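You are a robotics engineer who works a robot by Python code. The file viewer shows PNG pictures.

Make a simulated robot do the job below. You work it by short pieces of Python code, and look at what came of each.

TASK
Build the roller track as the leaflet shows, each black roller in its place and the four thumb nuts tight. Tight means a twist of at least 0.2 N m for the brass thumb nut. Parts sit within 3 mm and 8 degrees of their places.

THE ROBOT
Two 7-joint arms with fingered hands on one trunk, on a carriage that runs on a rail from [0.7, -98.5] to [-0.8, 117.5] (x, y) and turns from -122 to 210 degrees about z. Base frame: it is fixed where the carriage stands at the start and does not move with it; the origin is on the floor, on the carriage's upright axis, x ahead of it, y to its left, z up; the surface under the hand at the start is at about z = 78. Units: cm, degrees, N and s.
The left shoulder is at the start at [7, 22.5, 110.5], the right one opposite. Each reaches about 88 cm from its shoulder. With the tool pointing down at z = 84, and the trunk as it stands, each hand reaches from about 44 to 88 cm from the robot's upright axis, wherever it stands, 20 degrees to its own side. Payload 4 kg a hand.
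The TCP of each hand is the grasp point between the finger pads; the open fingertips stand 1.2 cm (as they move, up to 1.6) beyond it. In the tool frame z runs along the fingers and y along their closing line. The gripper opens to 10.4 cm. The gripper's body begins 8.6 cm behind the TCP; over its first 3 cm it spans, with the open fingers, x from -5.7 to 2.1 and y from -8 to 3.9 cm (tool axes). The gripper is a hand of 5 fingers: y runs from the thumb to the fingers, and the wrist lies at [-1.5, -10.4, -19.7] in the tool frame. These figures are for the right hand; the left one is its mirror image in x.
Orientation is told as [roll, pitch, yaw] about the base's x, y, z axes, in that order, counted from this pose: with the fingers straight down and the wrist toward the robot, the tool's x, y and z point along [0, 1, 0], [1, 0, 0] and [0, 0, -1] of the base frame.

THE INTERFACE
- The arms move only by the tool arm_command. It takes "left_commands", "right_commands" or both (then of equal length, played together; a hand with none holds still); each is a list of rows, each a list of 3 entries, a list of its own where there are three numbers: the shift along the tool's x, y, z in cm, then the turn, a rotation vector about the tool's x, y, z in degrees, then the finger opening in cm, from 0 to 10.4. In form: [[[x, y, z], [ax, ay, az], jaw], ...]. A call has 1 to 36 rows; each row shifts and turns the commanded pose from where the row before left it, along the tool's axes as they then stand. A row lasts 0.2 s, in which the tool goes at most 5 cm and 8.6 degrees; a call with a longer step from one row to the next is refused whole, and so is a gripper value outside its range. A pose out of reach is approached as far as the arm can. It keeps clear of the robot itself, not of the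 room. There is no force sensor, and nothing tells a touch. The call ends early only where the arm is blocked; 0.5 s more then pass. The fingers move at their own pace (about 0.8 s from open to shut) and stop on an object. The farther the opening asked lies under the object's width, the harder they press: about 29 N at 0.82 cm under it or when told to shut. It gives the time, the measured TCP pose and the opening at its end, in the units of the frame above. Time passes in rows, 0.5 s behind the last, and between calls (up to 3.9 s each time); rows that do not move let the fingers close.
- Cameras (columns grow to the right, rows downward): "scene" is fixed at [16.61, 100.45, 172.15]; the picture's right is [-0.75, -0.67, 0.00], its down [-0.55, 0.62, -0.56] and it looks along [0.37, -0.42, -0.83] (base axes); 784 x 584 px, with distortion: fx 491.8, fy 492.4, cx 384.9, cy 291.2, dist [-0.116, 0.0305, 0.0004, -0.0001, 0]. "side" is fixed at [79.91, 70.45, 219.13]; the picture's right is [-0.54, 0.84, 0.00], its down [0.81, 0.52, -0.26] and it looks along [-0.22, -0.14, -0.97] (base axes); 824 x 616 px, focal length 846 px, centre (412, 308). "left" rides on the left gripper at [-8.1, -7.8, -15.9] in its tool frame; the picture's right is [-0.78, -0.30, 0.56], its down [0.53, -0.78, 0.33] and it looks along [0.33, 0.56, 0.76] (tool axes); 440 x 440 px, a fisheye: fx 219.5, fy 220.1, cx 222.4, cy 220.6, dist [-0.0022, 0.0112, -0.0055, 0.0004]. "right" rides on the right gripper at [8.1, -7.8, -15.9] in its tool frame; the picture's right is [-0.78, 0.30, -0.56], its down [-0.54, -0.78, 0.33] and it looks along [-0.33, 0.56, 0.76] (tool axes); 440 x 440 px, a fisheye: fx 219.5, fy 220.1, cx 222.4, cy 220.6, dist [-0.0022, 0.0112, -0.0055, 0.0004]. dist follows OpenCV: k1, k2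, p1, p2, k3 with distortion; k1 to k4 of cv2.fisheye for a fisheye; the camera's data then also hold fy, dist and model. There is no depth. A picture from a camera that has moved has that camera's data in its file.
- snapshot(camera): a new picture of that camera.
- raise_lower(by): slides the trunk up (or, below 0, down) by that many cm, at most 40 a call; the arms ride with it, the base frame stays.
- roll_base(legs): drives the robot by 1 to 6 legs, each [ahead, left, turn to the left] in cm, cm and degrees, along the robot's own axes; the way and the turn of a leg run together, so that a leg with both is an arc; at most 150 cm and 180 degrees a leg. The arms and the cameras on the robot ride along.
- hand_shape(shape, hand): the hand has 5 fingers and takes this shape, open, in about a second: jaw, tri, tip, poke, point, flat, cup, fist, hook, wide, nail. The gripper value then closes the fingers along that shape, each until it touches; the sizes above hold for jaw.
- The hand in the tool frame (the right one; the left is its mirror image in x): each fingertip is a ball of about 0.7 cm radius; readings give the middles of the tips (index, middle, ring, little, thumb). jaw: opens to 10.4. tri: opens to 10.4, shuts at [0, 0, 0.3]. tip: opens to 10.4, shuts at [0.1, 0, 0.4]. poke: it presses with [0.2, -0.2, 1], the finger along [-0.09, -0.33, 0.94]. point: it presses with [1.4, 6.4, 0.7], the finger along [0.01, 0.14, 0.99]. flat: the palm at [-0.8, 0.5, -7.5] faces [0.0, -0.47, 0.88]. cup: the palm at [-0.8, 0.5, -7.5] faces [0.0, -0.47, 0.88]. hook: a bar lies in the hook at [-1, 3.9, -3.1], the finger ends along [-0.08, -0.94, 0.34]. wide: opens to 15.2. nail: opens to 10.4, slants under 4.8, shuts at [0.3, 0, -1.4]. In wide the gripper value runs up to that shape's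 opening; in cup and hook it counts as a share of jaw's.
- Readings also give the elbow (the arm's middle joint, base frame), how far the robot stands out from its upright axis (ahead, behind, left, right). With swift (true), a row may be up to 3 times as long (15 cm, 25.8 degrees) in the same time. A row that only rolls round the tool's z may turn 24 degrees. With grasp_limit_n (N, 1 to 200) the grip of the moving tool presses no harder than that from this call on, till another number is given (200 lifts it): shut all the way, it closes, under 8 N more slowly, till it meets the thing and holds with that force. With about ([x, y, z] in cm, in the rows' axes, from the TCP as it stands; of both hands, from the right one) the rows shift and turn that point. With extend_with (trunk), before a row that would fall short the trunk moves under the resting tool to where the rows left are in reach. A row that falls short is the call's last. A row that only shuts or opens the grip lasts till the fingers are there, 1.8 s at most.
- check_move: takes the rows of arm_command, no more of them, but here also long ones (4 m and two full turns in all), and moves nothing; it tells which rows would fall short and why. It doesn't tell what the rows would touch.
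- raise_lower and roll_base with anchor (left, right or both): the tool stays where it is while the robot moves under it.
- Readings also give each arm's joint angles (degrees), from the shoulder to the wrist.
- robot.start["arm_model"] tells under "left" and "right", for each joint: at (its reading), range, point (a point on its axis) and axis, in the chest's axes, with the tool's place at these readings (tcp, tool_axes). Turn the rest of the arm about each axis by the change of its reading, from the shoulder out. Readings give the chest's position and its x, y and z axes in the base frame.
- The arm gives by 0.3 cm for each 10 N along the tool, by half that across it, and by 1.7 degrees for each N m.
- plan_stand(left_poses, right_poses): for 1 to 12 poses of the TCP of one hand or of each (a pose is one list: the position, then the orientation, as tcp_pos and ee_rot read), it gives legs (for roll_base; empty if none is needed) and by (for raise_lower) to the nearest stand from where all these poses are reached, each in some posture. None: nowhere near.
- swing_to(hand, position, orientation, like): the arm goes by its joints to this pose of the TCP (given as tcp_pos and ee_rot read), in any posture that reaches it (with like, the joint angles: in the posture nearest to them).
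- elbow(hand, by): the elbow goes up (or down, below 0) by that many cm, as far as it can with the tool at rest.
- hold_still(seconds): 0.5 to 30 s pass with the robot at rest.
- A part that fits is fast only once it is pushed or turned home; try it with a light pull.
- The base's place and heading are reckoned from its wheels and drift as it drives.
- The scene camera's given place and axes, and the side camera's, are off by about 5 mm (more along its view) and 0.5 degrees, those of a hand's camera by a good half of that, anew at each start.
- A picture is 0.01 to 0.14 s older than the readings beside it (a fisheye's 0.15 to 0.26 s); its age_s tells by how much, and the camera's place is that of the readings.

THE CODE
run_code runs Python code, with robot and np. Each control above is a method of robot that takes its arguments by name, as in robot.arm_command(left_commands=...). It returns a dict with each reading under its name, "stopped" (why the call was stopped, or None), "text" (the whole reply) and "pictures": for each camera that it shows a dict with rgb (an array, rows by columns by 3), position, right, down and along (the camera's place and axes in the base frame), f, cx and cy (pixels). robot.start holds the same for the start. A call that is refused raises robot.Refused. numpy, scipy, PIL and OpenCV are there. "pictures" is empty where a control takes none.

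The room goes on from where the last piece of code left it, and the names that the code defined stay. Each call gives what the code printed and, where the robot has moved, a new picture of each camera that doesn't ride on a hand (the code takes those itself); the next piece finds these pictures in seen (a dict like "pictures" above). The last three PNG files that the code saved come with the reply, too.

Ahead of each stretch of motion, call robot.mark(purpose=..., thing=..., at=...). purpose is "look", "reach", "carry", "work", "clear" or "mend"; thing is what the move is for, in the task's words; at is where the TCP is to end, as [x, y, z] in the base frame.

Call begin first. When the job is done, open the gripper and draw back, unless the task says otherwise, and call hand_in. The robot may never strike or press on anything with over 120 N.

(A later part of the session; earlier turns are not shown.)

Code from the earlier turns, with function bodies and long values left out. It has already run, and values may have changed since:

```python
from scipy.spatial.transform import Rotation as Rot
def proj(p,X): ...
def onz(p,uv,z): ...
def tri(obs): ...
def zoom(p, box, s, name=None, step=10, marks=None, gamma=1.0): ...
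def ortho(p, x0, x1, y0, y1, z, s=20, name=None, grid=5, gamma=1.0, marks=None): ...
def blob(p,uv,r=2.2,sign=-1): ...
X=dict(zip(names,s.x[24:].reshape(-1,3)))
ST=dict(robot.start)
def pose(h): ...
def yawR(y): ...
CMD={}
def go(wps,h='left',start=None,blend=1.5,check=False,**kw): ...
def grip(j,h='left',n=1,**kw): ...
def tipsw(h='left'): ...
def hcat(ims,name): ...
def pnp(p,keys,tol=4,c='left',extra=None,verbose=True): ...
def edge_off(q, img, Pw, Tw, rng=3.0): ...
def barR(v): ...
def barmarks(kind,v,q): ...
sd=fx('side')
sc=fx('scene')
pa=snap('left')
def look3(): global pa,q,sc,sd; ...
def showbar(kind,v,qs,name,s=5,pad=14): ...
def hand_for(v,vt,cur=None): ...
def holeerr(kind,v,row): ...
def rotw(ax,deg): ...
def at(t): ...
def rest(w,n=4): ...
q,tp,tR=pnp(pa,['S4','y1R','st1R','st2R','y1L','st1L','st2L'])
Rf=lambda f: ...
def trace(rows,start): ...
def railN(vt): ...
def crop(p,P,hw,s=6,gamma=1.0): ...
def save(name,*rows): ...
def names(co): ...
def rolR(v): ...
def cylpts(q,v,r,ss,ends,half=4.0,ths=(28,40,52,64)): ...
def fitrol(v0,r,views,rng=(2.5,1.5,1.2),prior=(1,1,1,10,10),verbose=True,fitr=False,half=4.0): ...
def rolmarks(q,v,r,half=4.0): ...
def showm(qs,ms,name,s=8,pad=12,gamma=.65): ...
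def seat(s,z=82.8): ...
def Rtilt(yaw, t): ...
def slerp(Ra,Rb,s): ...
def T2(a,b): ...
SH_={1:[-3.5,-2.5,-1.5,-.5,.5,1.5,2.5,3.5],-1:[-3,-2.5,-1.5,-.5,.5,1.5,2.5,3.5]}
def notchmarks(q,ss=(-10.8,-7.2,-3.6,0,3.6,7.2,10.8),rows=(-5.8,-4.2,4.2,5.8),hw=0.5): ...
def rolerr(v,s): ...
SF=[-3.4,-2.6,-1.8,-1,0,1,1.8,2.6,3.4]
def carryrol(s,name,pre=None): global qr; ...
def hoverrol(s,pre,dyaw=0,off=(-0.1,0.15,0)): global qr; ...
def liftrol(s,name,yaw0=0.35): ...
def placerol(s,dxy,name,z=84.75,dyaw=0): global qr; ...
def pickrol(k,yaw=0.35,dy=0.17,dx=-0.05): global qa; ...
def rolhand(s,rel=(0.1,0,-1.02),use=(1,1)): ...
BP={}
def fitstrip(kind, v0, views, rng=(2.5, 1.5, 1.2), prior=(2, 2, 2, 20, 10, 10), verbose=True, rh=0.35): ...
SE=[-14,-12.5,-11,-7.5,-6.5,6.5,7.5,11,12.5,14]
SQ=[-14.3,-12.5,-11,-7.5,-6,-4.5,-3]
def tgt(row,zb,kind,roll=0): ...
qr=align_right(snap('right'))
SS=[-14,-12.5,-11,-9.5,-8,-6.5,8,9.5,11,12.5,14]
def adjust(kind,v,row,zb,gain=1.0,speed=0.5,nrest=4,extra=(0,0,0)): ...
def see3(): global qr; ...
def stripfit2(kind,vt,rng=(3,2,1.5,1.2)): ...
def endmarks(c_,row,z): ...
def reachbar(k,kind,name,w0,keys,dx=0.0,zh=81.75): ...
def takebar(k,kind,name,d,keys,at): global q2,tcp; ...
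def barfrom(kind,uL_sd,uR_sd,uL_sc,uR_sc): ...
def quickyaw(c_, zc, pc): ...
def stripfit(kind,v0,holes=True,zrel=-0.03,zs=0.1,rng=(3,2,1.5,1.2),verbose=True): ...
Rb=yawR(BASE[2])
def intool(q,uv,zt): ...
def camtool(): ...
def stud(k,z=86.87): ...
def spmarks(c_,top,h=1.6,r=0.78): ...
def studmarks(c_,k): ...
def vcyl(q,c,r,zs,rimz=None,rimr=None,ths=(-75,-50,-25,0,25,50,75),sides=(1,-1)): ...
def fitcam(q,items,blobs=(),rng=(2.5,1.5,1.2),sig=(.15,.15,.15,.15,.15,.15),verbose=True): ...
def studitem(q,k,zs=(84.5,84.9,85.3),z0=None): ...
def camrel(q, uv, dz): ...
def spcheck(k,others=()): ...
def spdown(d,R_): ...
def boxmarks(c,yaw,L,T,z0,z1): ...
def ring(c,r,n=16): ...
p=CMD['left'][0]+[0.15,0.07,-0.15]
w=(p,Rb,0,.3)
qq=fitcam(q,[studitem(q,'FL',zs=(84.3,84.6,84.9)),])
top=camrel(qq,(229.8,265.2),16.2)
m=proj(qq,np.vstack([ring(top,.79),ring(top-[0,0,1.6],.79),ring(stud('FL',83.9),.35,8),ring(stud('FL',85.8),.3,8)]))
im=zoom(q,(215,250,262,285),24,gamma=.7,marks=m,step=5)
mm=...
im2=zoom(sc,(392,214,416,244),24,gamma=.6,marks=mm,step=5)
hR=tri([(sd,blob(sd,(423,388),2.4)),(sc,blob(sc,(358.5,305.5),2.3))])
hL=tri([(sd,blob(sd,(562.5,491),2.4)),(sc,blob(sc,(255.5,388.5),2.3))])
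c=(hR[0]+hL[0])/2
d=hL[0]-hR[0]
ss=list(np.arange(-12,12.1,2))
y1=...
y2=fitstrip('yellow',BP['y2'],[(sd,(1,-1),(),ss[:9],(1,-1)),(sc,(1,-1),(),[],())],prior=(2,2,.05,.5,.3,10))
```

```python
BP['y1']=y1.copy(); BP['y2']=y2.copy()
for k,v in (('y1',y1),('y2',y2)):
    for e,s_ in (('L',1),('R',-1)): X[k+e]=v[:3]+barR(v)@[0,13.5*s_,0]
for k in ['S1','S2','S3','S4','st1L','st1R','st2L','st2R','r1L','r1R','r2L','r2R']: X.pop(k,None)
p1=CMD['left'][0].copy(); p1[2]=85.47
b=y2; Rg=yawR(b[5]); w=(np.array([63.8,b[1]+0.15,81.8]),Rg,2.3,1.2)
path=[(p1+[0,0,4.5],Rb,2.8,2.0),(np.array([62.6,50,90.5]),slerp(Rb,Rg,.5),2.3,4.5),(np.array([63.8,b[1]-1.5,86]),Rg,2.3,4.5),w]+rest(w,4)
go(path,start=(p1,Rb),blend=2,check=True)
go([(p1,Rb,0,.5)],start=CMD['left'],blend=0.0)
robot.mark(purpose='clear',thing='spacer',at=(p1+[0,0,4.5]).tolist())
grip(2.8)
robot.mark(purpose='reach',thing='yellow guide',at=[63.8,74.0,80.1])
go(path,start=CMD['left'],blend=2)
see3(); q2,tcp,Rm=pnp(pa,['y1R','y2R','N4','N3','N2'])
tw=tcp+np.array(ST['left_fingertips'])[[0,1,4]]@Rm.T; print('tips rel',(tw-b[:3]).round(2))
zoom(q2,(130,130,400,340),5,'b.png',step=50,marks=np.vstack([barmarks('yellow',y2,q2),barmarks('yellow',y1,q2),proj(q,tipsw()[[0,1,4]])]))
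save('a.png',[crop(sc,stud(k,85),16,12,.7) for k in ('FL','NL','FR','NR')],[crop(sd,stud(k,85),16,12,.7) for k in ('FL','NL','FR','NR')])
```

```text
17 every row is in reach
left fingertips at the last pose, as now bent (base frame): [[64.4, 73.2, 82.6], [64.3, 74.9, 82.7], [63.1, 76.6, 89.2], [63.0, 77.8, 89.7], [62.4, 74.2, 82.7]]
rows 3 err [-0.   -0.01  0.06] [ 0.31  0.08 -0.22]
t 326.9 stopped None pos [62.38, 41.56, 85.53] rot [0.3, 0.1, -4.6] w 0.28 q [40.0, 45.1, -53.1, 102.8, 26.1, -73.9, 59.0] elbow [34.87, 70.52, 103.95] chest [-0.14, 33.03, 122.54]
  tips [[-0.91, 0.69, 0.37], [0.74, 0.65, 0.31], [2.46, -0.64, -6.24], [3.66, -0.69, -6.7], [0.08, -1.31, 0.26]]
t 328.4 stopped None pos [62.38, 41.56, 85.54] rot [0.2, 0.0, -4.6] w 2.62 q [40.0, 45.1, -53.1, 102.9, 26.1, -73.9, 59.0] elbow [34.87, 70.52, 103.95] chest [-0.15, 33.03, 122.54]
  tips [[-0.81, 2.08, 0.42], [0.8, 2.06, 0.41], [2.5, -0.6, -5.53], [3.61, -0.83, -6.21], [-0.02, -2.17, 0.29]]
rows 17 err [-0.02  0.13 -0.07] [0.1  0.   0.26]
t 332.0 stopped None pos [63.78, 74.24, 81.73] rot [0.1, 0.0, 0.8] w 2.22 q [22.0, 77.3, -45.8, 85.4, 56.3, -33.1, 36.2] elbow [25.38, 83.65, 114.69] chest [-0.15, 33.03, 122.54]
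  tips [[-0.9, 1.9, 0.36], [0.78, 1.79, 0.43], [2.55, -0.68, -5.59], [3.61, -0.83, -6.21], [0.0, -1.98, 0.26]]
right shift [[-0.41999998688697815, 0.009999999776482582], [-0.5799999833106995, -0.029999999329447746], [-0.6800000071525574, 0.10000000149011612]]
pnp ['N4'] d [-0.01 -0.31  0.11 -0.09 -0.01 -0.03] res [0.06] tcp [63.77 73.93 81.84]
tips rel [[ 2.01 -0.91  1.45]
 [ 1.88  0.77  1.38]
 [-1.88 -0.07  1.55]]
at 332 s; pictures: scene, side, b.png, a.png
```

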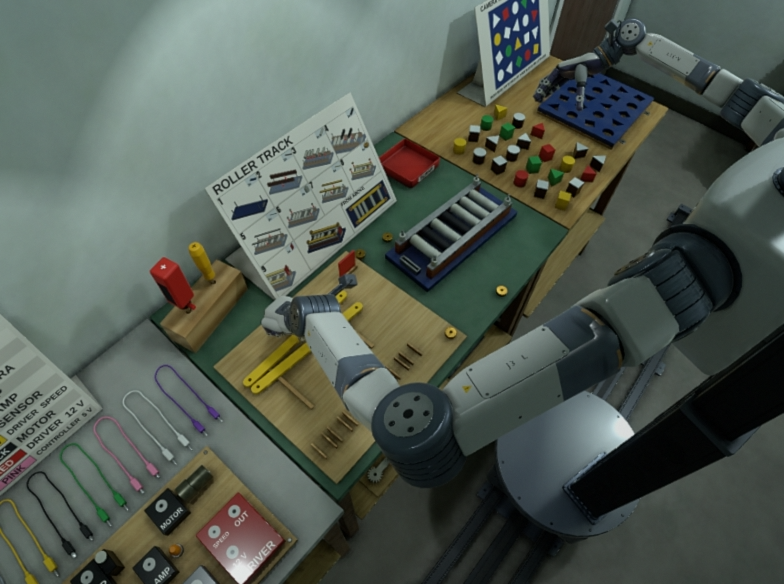

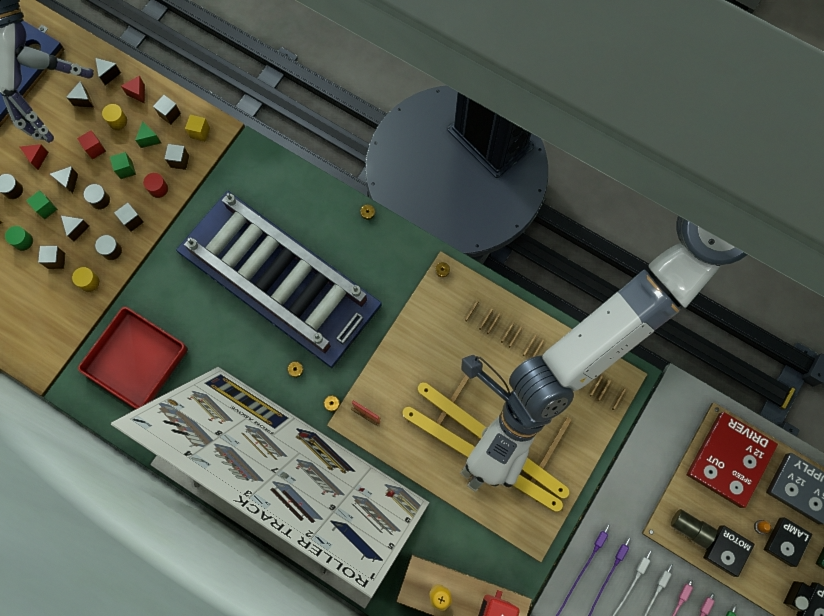

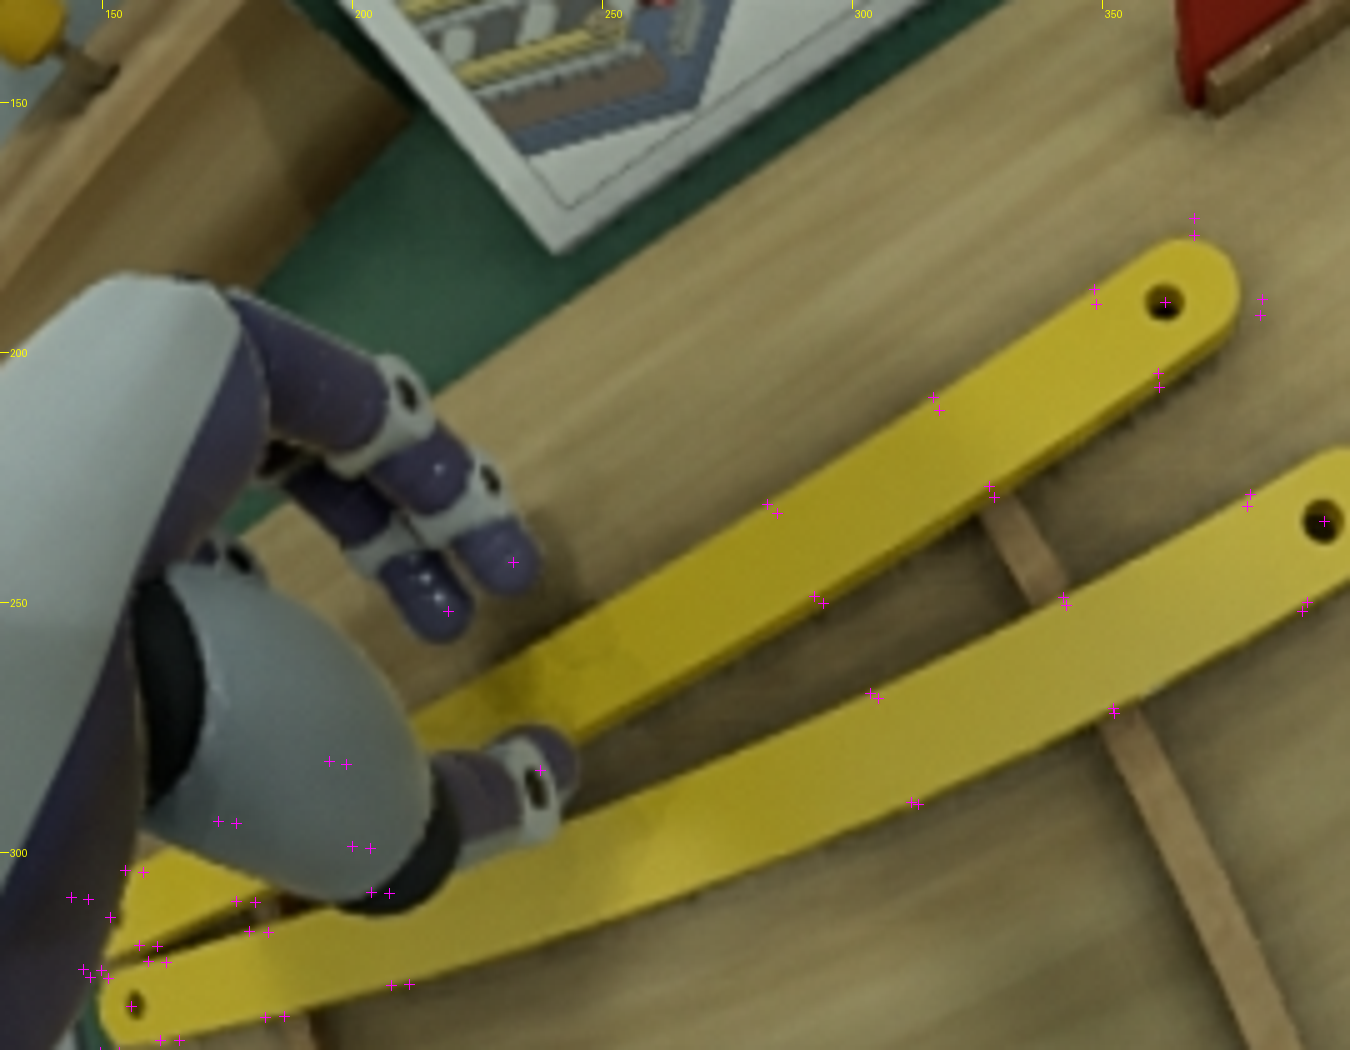

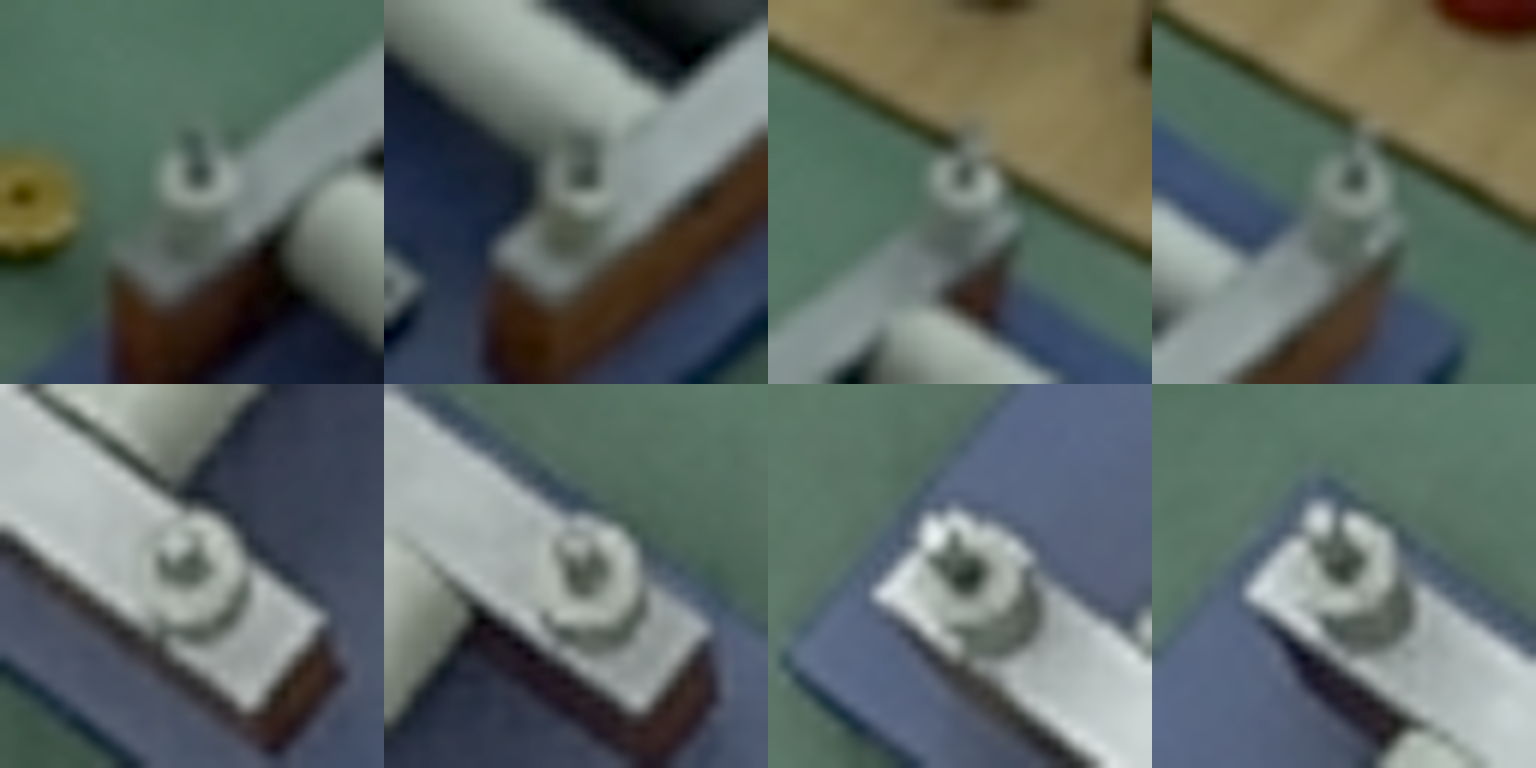

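```python
def ypnp(keys,base=('N4',),q0=None):
    q0=q0 or q; ex=[]
    for k in keys:
        d=np.linalg.norm(X[k]-q0['position']); r=0.34/d*q0['f']+1.2
        ex.append((X[k],blob(q0,blob(q0,proj(q0,X[k]),r+1.5),r)))
    return pnp(pa,list(base),extra=ex)
q2,tcp,Rm=ypnp(['y1R','y2R','y1L'],q0=q2)
tw=tcp+np.array(ST['left_fingertips'])[[0,1,4]]@Rm.T; print('tips rel',(tw-b[:3]).round(2), CMD['left'][0])
```

```text
pnp ['N4'] d [-0.03 -0.34  0.22  0.1   0.04  0.01] res [0.09 0.12 0.05 0.08] tcp [63.75 73.9  81.95]
tips rel [[ 1.99 -0.93  1.56]
 [ 1.86  0.74  1.49]
 [-1.9  -0.09  1.66]] [63.8  74.11 81.8 ]
at 332 s; pictures: none, as the robot has not moved
```

```python
pc,Rc=CMD['left']; p1_=pc+[0.1,0.07,-0.5]; p2_=pc+[0.1,0.07,-1.85]
go([(p1_,Rc,None,0.5),(p2_,Rc,None,0.5)],start=CMD['left'],blend=.2)
look3(); q2,tcp,Rm=ypnp(['y2R'])
tw=tcp+np.array(ST['left_fingertips'])[[0,1,4]]@Rm.T; print('tips rel',(tw-b[:3]).round(2), CMD['left'][0])
zoom(q2,(130,130,420,350),5,'b.png',step=50,marks=np.vstack([barmarks('yellow',y2,q2),barmarks('yellow',y1,q2),proj(q,tipsw()[[0,1,4]])]))
for k in ('y1R','y1L','y2R','y2L'): print(k,(onz(sd,blob(sd,proj(sd,X[k]),3),80.03)-X[k]).round(2))
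```

```text
rows 4 err [ 0.08 -0.13  0.04] [0.1  0.   0.26]
t 333.2 stopped None pos [63.98, 74.05, 79.99] rot [0.1, 0.0, 0.8] w 2.26 q [21.4, 75.3, -46.2, 83.1, 55.2, -31.7, 35.8] elbow [25.74, 83.24, 113.69] chest [-0.13, 33.03, 122.54]
  tips [[-0.9, 1.9, 0.36], [0.78, 1.79, 0.43], [2.55, -0.68, -5.59], [3.61, -0.83, -6.21], [0.02, -1.94, 0.31]]
pnp ['N4'] d [-0.12 -0.21  0.06 -0.2  -0.05  0.26] res [0.24 0.26] tcp [63.86 73.84 80.05]
tips rel [[ 2.11 -0.99 -0.34]
 [ 1.97  0.69 -0.41]
 [-1.75 -0.14 -0.29]] [63.9  74.18 79.95]
y1R [-0.08  0.02 -0.  ]
y1L [-0.33  0.03 -0.01]
y2R [0.15 0.03 0.02]
y2L [ 0.05  0.03 -0.01]
at 333 s; pictures: scene, side, b.png
```

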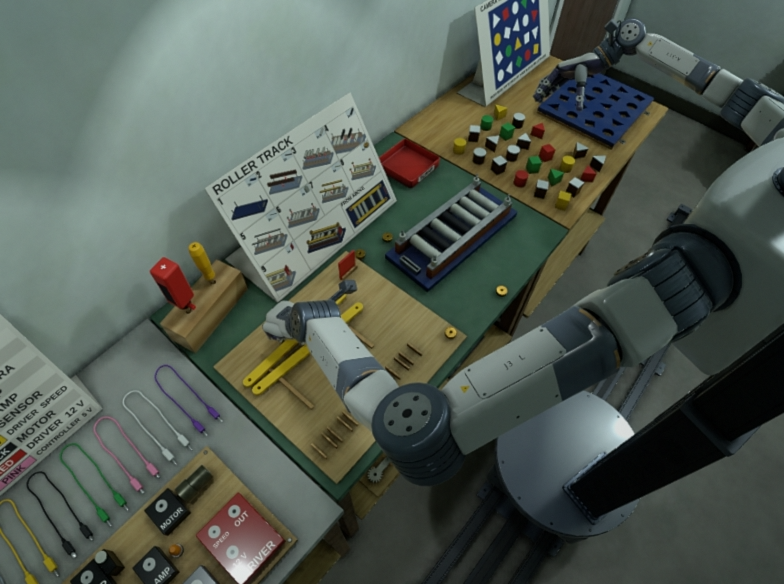

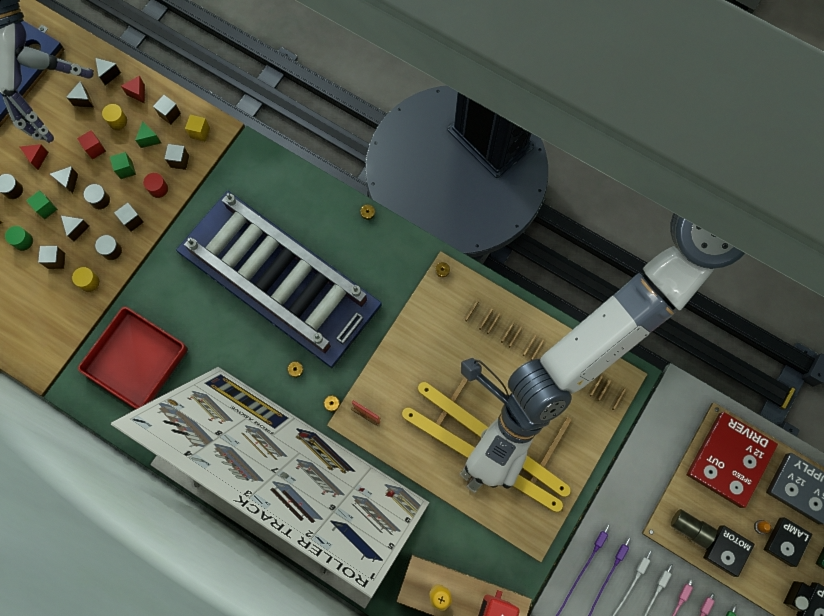

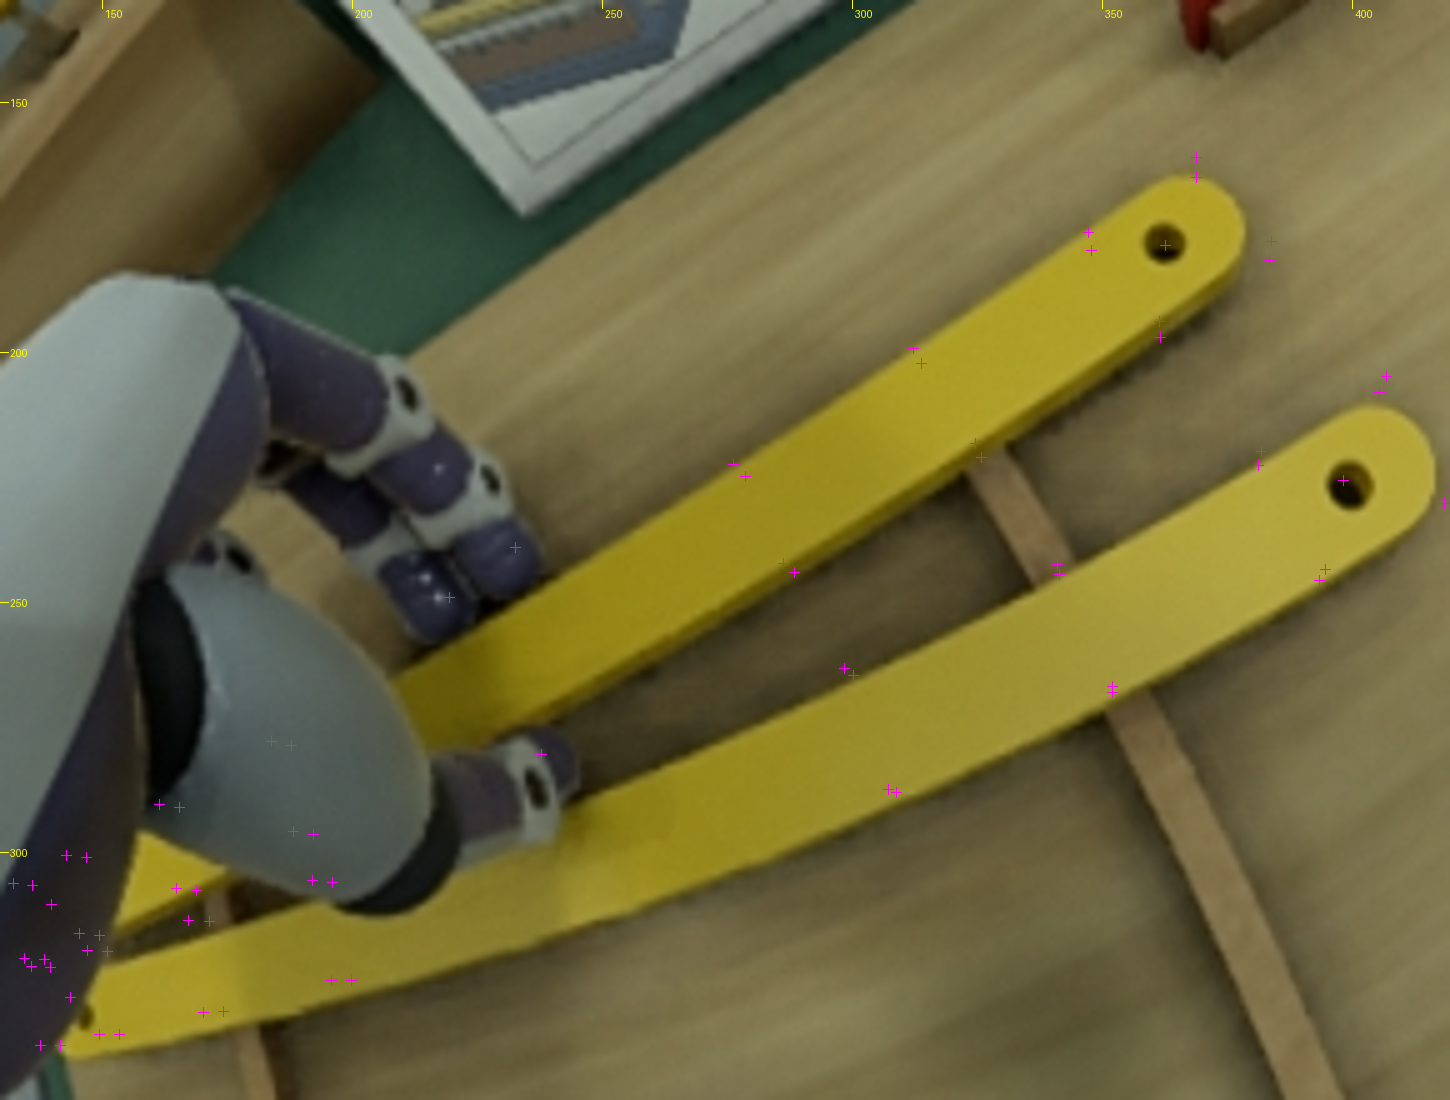

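```python
grip(0,n=2,grasp_limit_n=15)
robot.mark(purpose='carry',thing='yellow guide',at=[61.0,27.9,86.2])
p2_,Rc=CMD['left']
go([(p2_+[0,0,0.5],Rc,None,0.35),(p2_+[0,0,2.0],Rc,None,0.9)]+rest((p2_+[0,0,2.0],Rc,None),2),start=CMD['left'])
look3()
for k in ('y1R','y1L'): X[k]=onz(sd,blob(sd,blob(sd,proj(sd,X[k]),3.5),2.8),80.03); print(k,X[k])
q2,tcp,Rm=ypnp(['y1R','y1L'])
vb=fitstrip('yellow',b+[0.15,0,2,0,0,0],[(sd,(1,-1),(),SE,(1,-1)),(sc,(1,),(),[],()),(q2,(),(-1,),SQ,(-1,))],rng=(4,2.5,1.5,1.2)); print('rel',vb[:3]-tcp)
showbar('yellow',vb,[sd,q2],'b.png')
```

```text
t 334.3 stopped None pos [63.97, 74.07, 80.0] rot [0.1, -0.1, 0.8] w 1.56 q [21.4, 75.3, -46.2, 83.1, 55.1, -31.7, 35.9] elbow [25.74, 83.24, 113.69] chest [-0.14, 33.03, 122.54]
  tips [[-0.73, 1.5, 0.41], [0.76, 1.37, 0.37], [2.5, -0.72, -5.96], [3.6, -0.84, -6.51], [0.0, -1.55, 0.31]]
rows 6 err [-0.15  0.11  0.05] [ 0.1  -0.1   0.26]
t 335.7 stopped None pos [63.75, 74.29, 82.0] rot [0.1, -0.1, 0.8] w 1.41 q [21.8, 77.6, -45.5, 85.4, 56.7, -33.1, 35.8] elbow [25.13, 83.39, 115.05] chest [-0.14, 33.04, 122.54]
  tips [[-0.9, 1.37, 0.4], [0.76, 1.37, 0.37], [2.48, -0.45, -6.46], [3.68, -0.69, -7.03], [0.0, -1.55, 0.31]]
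y1R [58.99 60.43 80.03]
y1L [60.8  87.35 80.03]
pnp ['N4'] d [-0.03 -0.14 -0.2   0.15  0.05  0.08] res [0.18 0.13 0.07] tcp [63.72 74.15 81.8 ]
bar [63.85 74.06 81.97  5.05  0.46  1.86] holes [[-0.1, -0.1], [0.0, -0.1], [0.2, 0.1]] [{'a': (10, 0.02), 'b': (10, -0.01), 'end': (10, 0.1)}, {'a': (6, 0.77), 'b': (7, 0.17), 'end': (5, 0.09), 'rim': (12, -0.01)}]
rel [ 0.13 -0.09  0.17]
at 336 s; pictures: scene, side, b.png
```

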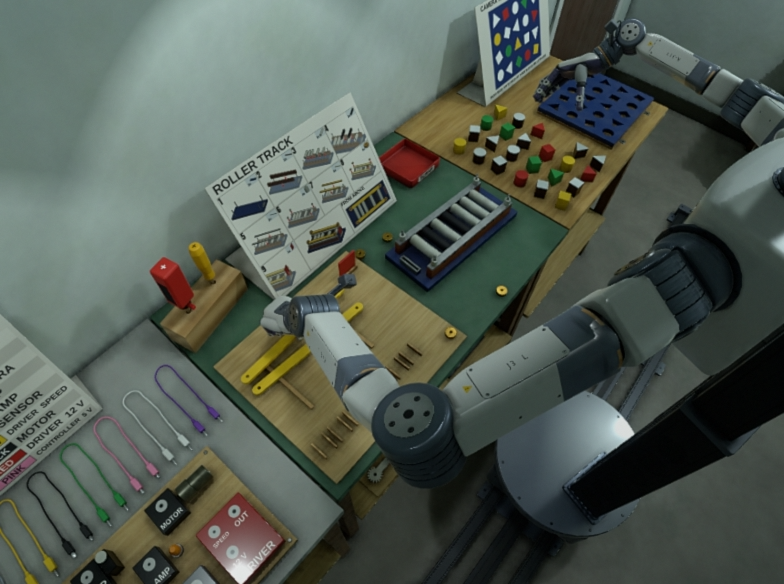

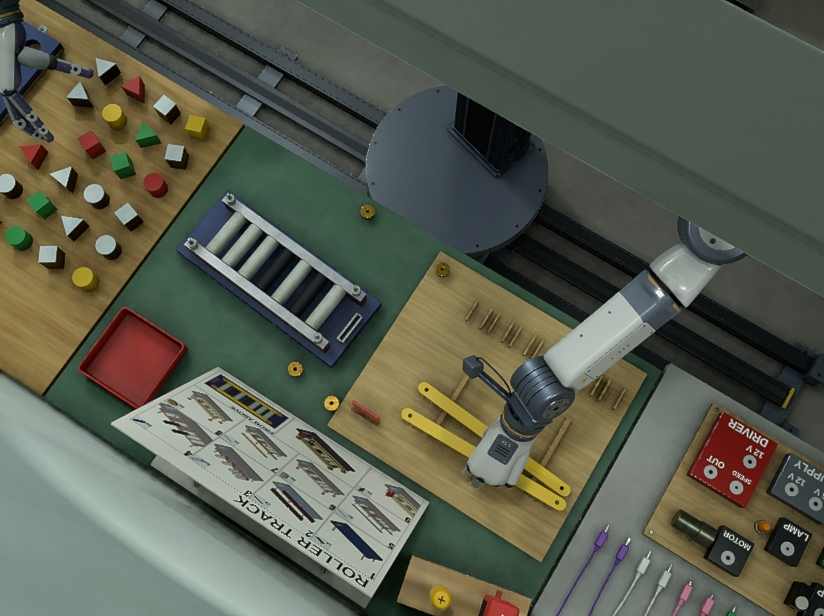

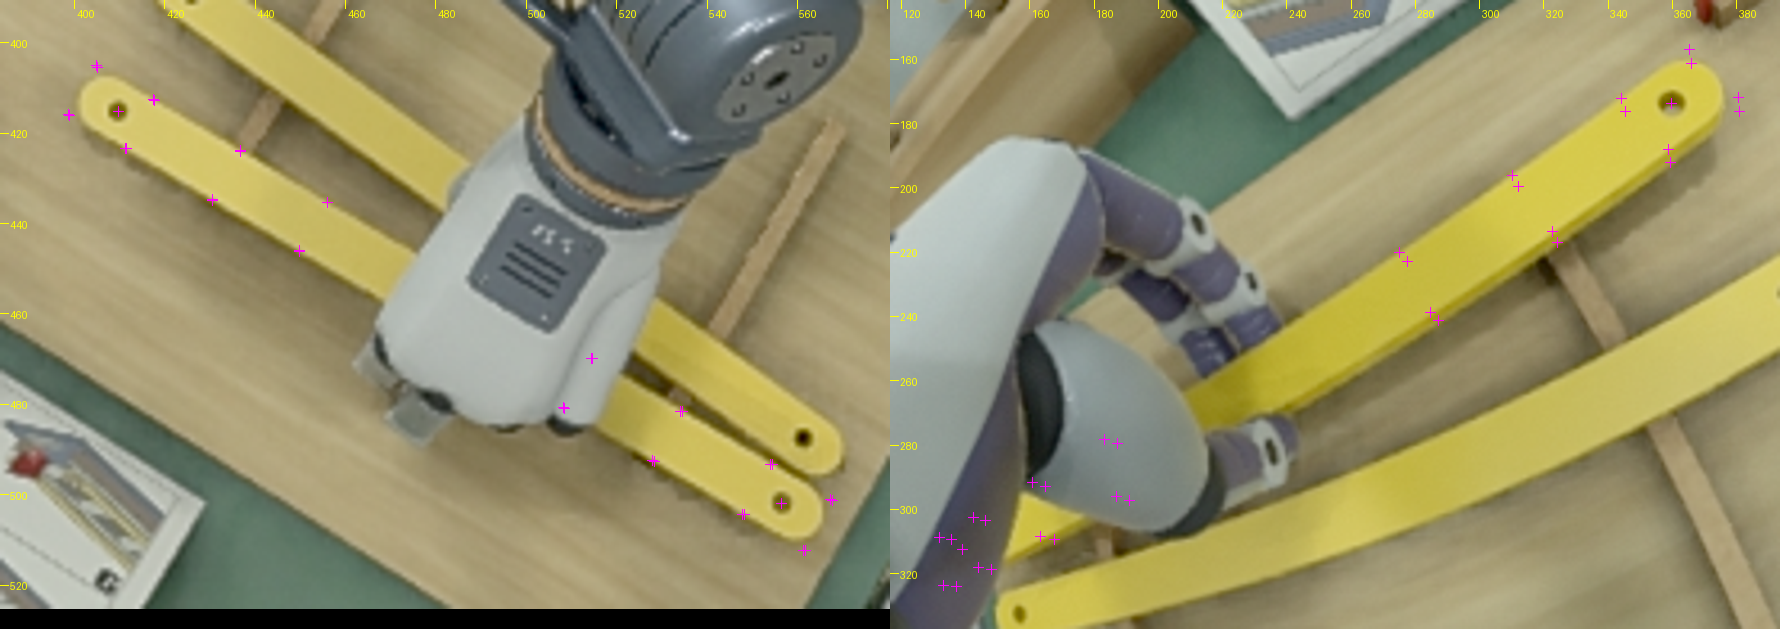

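```python
vb2=vb.copy(); vb2[3]=2.5
vt=tgt('F',87.8,'yellow',0); print(vt)
pt,Rt=hand_for(vb2,vt,(tcp,Rm)); print(pt,Rot.from_matrix(Rt@Rb.T).as_rotvec(degrees=True))
pc,Rc=CMD['left']; w=(pt,Rt,None,1.0)
path=[(pc+[-.2,-1,3],Rc,None,1.8),(np.array([62.8,62,90.5]),slerp(Rc,Rt,.3),None,3.5),(np.array([61.5,36,90.8]),Rt,None,4.0),(pt+[0,1,1.6],Rt,None,2.5),w]+rest(w,6)
go(path,start=CMD['left'],blend=3)
see3()
vb=fitstrip('yellow',vt,[(sd,(1,-1),(),SS,(1,-1)),(sc,(1,),(),[5,6.5,8,9.5,11,12.5,14],()),(qr,(-1,),(),[-14,-12.5,-11,-9,-7,-5],(-1,))],prior=(2,2,2,10,3,10),rng=(3,2,1.5,1.2))
print(holeerr('yellow',vb,'F'), vb[:3]-pose('left')[0])
showbar('yellow',vb,[sd,sc,qr],'a.png')
```

```text
[61.02 27.92 88.4   0.    0.   -4.38]
[60.91 28.02 88.22] [-0.38 -2.53 -0.98]
rows 22 err [ 0.03  0.02 -0.06] [-0.02  0.16  0.06]
t 340.3 stopped None pos [60.94, 28.04, 88.16] rot [-0.2, -2.4, -5.3] w 1.37 q [46.3, 26.2, -57.9, 98.3, 16.7, -85.1, 63.9] elbow [38.26, 59.92, 101.46] chest [-0.14, 33.03, 122.59]
  tips [[-0.9, 1.37, 0.4], [0.76, 1.37, 0.37], [2.53, -0.4, -6.44], [3.68, -0.69, -7.03], [-0.01, -1.6, 0.31]]
right shift [[-0.36000001430511475, 0.019999999552965164], [-0.5799999833106995, -0.03999999910593033], [-0.6700000166893005, 0.07999999821186066]]
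bar [60.94 27.88 88.31  4.2   0.03 -4.54] holes [[0.0, 0.0], [-0.1, 0.1], [-0.0, -0.4], [-1.2, 0.0]] [{'a': (11, 0.07), 'b': (11, 0.13), 'end': (8, 0.11)}, {'a': (7, -0.41), 'b': (7, 0.14)}, {'a': (5, -0.52), 'b': (6, -0.53), 'end': (2, -0.35)}]
{'L': array([-0.08, -0.04, 87.72]), 'R': array([-0.16, -0.04, 87.71])} [ 0.   -0.16  0.15]
at 340 s; pictures: scene, side, a.png
```

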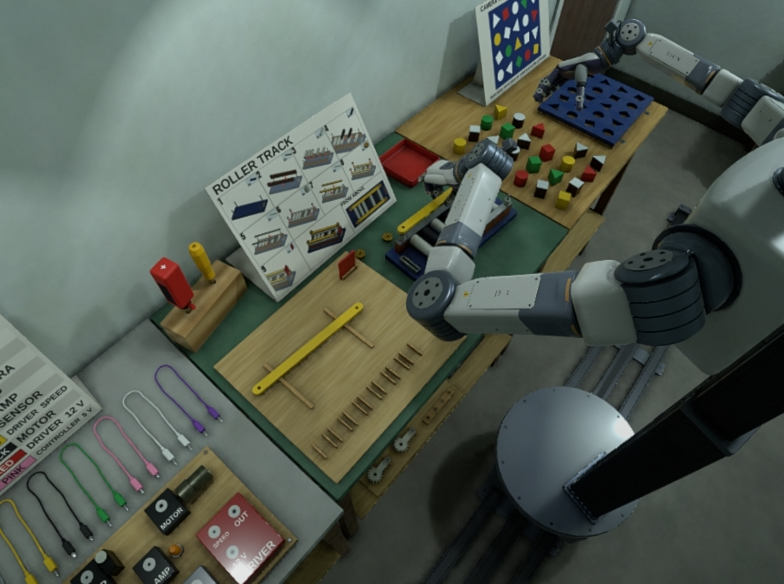

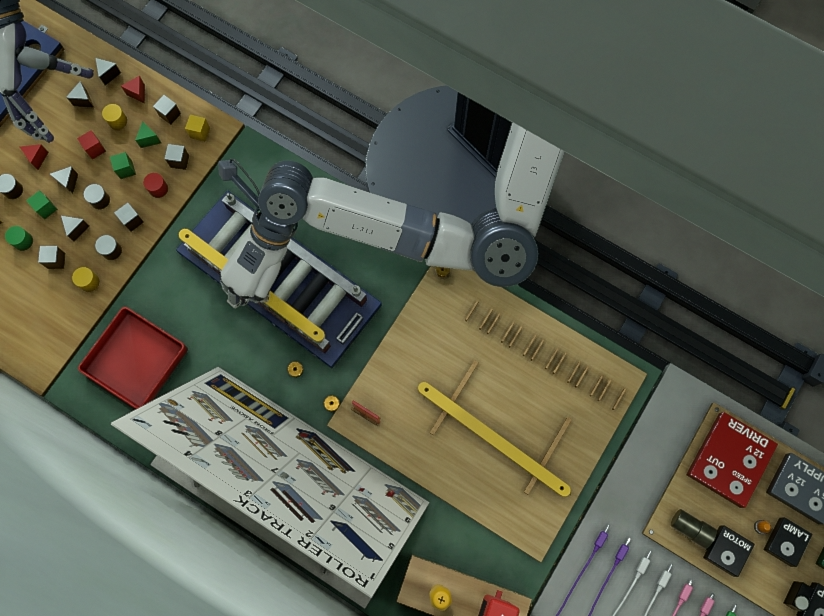

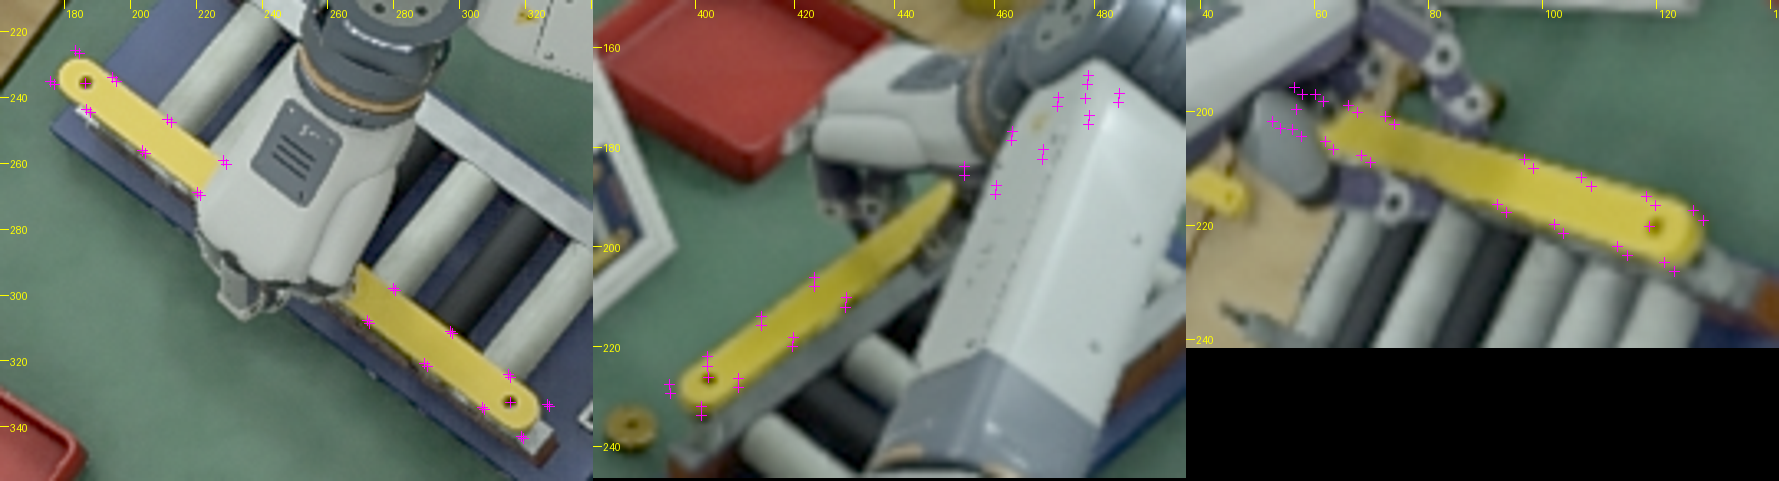

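```python
def spitem(q,k): return vcyl(q,stud(k),0.78,(84.3,84.7,85.1),83.9,0.78)
def ringitem(c,r,n=12):
    a=np.linspace(0,2*np.pi,n,endpoint=False); return np.c_[c[0]+r*np.cos(a),c[1]+r*np.sin(a),np.full(n,c[2])],np.c_[-np.sin(a),np.cos(a),0*a]
def spm(c_,k): return proj(c_,np.vstack([ring(stud(k,85.5),.78,8),ring(stud(k,83.9),.78,8),[stud(k)]]))
zoom(q,(240,130,440,330),7,'a.png',step=20,gamma=.7,marks=np.vstack([barmarks('yellow',vb,q),spm(q,'FR'),spm(q,'NR')]))
zoom(qr,(90,195,150,290),12,'b.png',step=20,gamma=.7,marks=np.vstack([barmarks('yellow',vb,qr),spm(qr,'FR'),spm(qr,'NR')]))
```

```text
at 340 s; pictures: a.png, b.png
```

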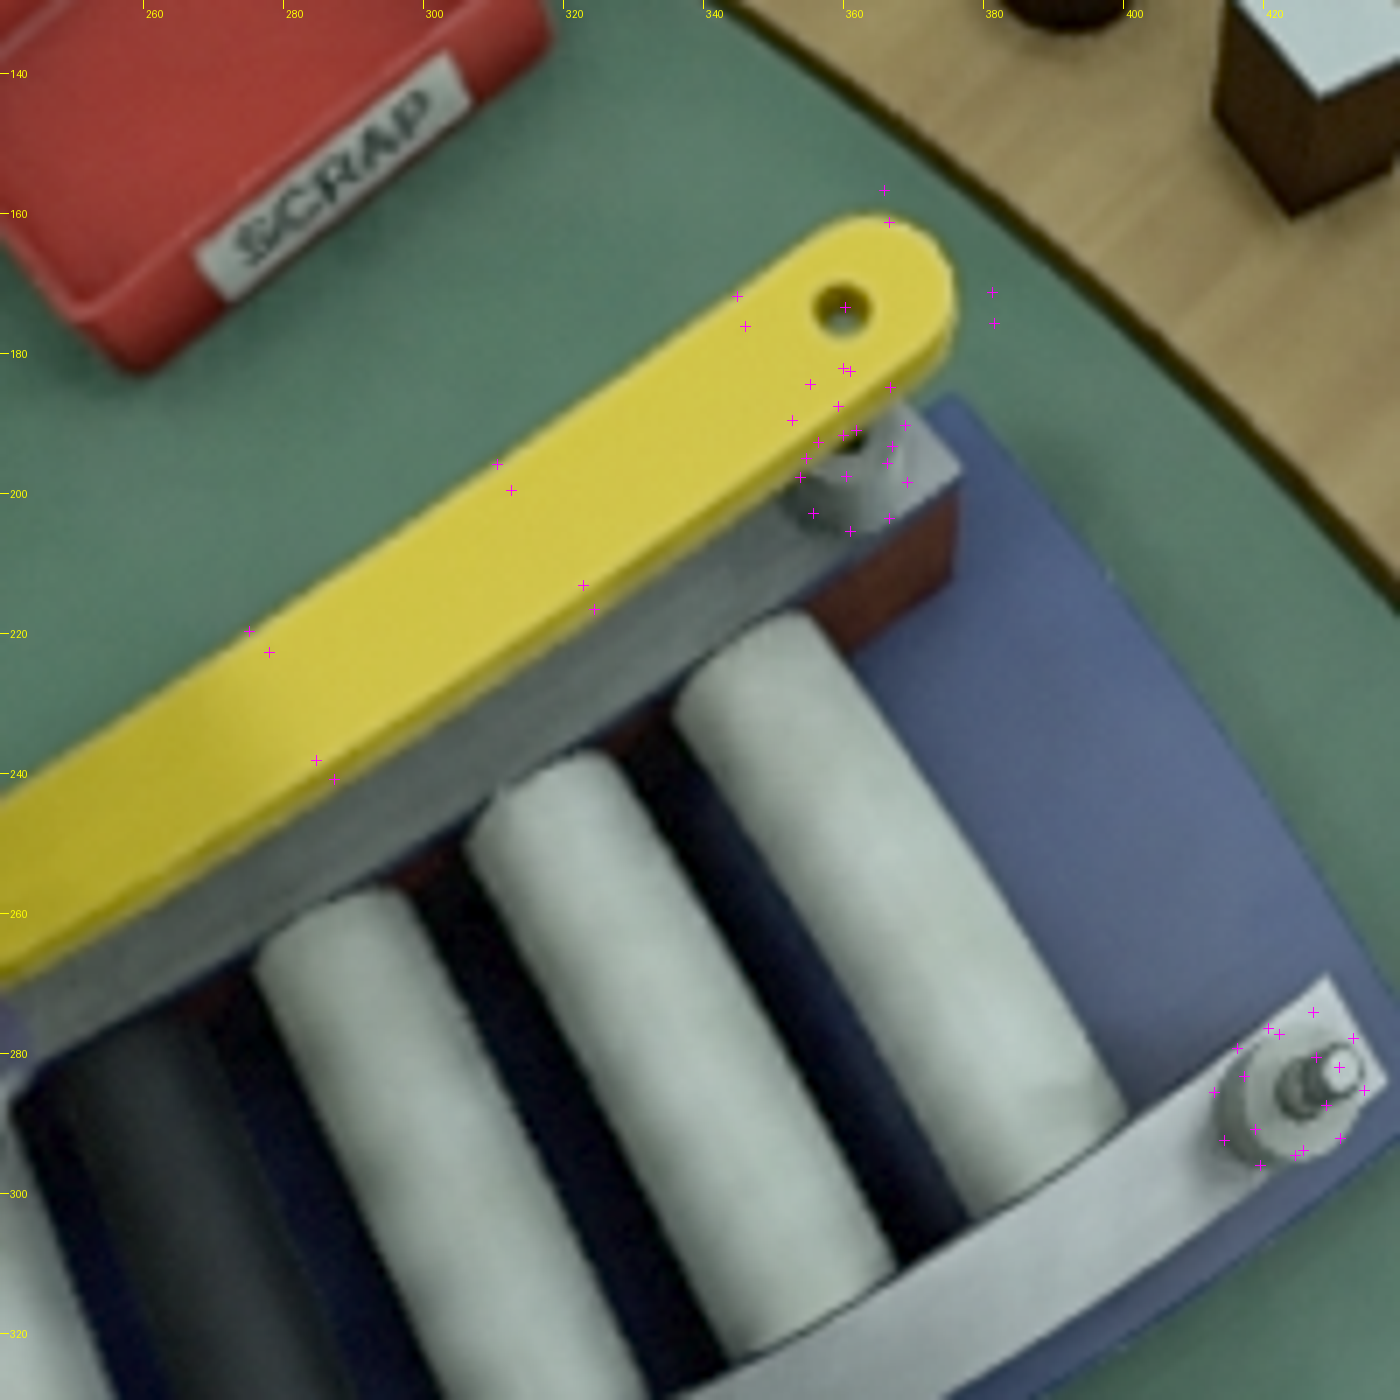

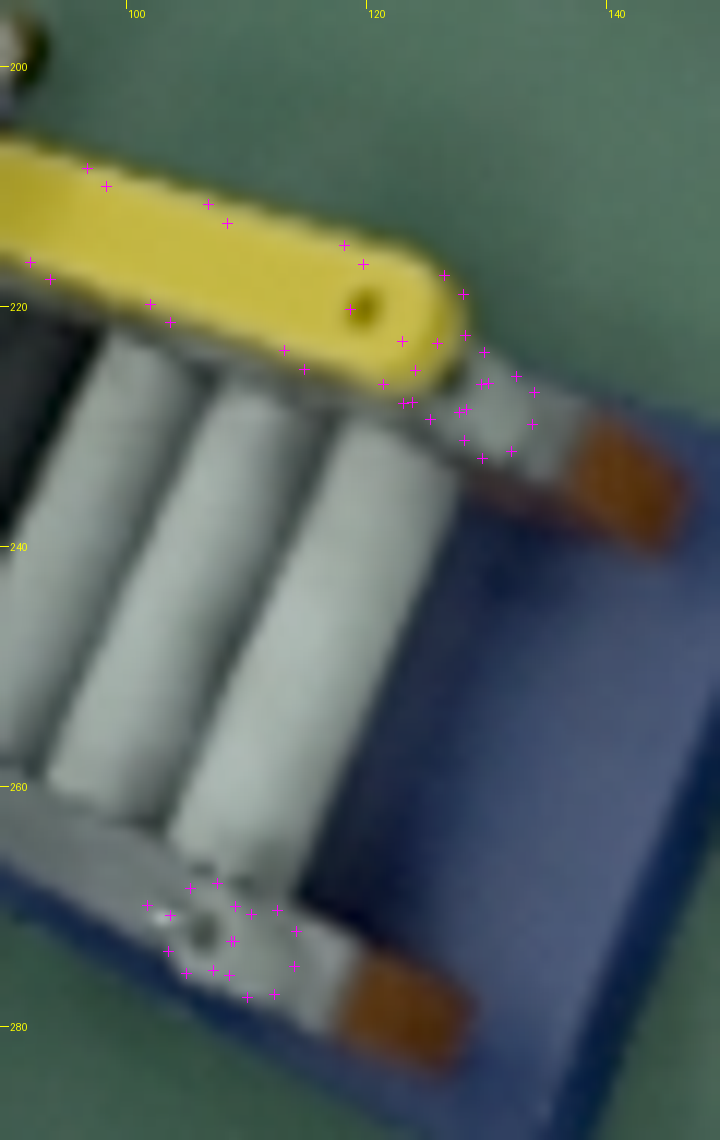

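```python
def yfit(v0,row,holes=True,verbose=True):
    o='N' if row=='F' else 'F'
    h=(1,-1) if holes else ()
    v=fitstrip('yellow',v0,[(sd,h,(),SS,(1,-1)),(sc,(),(),[5,6.5,8,9.5,11,12.5,14],(1,)),(q,(),(-1,) if holes else (),[-14,-12.5,-11,-9,-7,-5,-3.5],(-1,))],prior=(2,2,2,10,3,10),rng=(3,2,1.5,1.2),verbose=verbose)
    print(holeerr('yellow',v,row), v[:3]-pose('left')[0]); return v
vb=yfit(vb,'F')
# roll from the hand camera alone: top face, near side face
for r_ in (0,2,4,6):
    v=vb.copy(); v[3]=r_; R_=barR(v); out=[]
    for x_,z_ in ((1,0),(-1,0),(-1,-.6)):
        L=np.array([[x_,s_,z_] for s_ in (-13,-11,-9,-7,-5)]); P=v[:3]+L@R_.T
        uv,n,ok=edge_off(q,q['rgb'].astype(np.float32),P,np.tile(R_[:,1],(len(L),1)),1.4); out.append(np.median(((proj(q,P)-uv)*n).sum(1)[ok]) if ok.any() else np.nan)
    print(r_,np.round(out,2))
```

```text
bar [60.95 27.91 88.38  6.13  0.32 -4.57] holes [[0.0, -0.0], [0.1, 0.2]] [{'a': (11, 0.03), 'b': (10, 0.02), 'end': (8, -0.12)}, {'a': (7, -0.17), 'b': (7, 0.35), 'end': (5, -0.59)}, {'a': (3, 0.58), 'b': (7, -0.2), 'end': (5, 0.42), 'rim': (12, 0.01)}]
{'L': array([-0.09, -0.01, 87.86]), 'R': array([-0.18,  0.  , 87.71])} [ 0.01 -0.13  0.22]
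0 [0.53 0.62 0.87]
2 [0.29 0.71 0.83]
4 [0.05 0.89 0.81]
6 [-0.2   0.87  0.8 ]
at 340 s; pictures: none, as the robot has not moved
```

```python
v=np.array([60.975,27.895,88.35,1.5,0.17,-4.55]); vt=tgt('F',87.25,'yellow',0)
pt,Rt=hand_for(v,vt,CMD['left']); w=(pt,Rt,None,0.4); go([w]+rest(w,5),start=CMD['left'])
see3(); vb=yfit(vt,'F')
showbar('yellow',vb,[sd,q],'a.png')
```

```text
rows 5 err [-0.05 -0.04  0.02] [ 0.02  0.06 -0.12]
t 341.4 stopped None pos [60.9, 28.01, 87.74] rot [-0.3, -4.0, -5.3] w 1.37 q [45.4, 26.6, -58.3, 98.9, 14.8, -83.8, 64.9] elbow [38.1, 59.9, 101.89] chest [-0.14, 33.03, 122.59]
  tips [[-0.9, 1.37, 0.4], [0.76, 1.37, 0.37], [2.53, -0.4, -6.44], [3.68, -0.69, -7.03], [-0.01, -1.6, 0.31]]
right shift [[-0.30000001192092896, -0.0], [-0.5, -0.07000000029802322], [-0.6100000143051147, 0.07000000029802322]]
bar [60.91 27.83 87.8   0.13  0.14 -4.89] holes [[-0.2, -0.2], [-0.0, -0.1]] [{'a': (11, -0.04), 'b': (9, 0.1), 'end': (10, 0.13)}, {'a': (7, -0.51), 'b': (7, 0.16), 'end': (4, -0.38)}, {'a': (3, 0.8), 'b': (7, -0.11), 'end': (5, -0.03), 'rim': (12, -0.02)}]
{'L': array([ 0.01, -0.1 , 87.23]), 'R': array([-0.23, -0.08, 87.17])} [ 0.01 -0.18  0.06]
at 341 s; pictures: scene, side, a.png
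```

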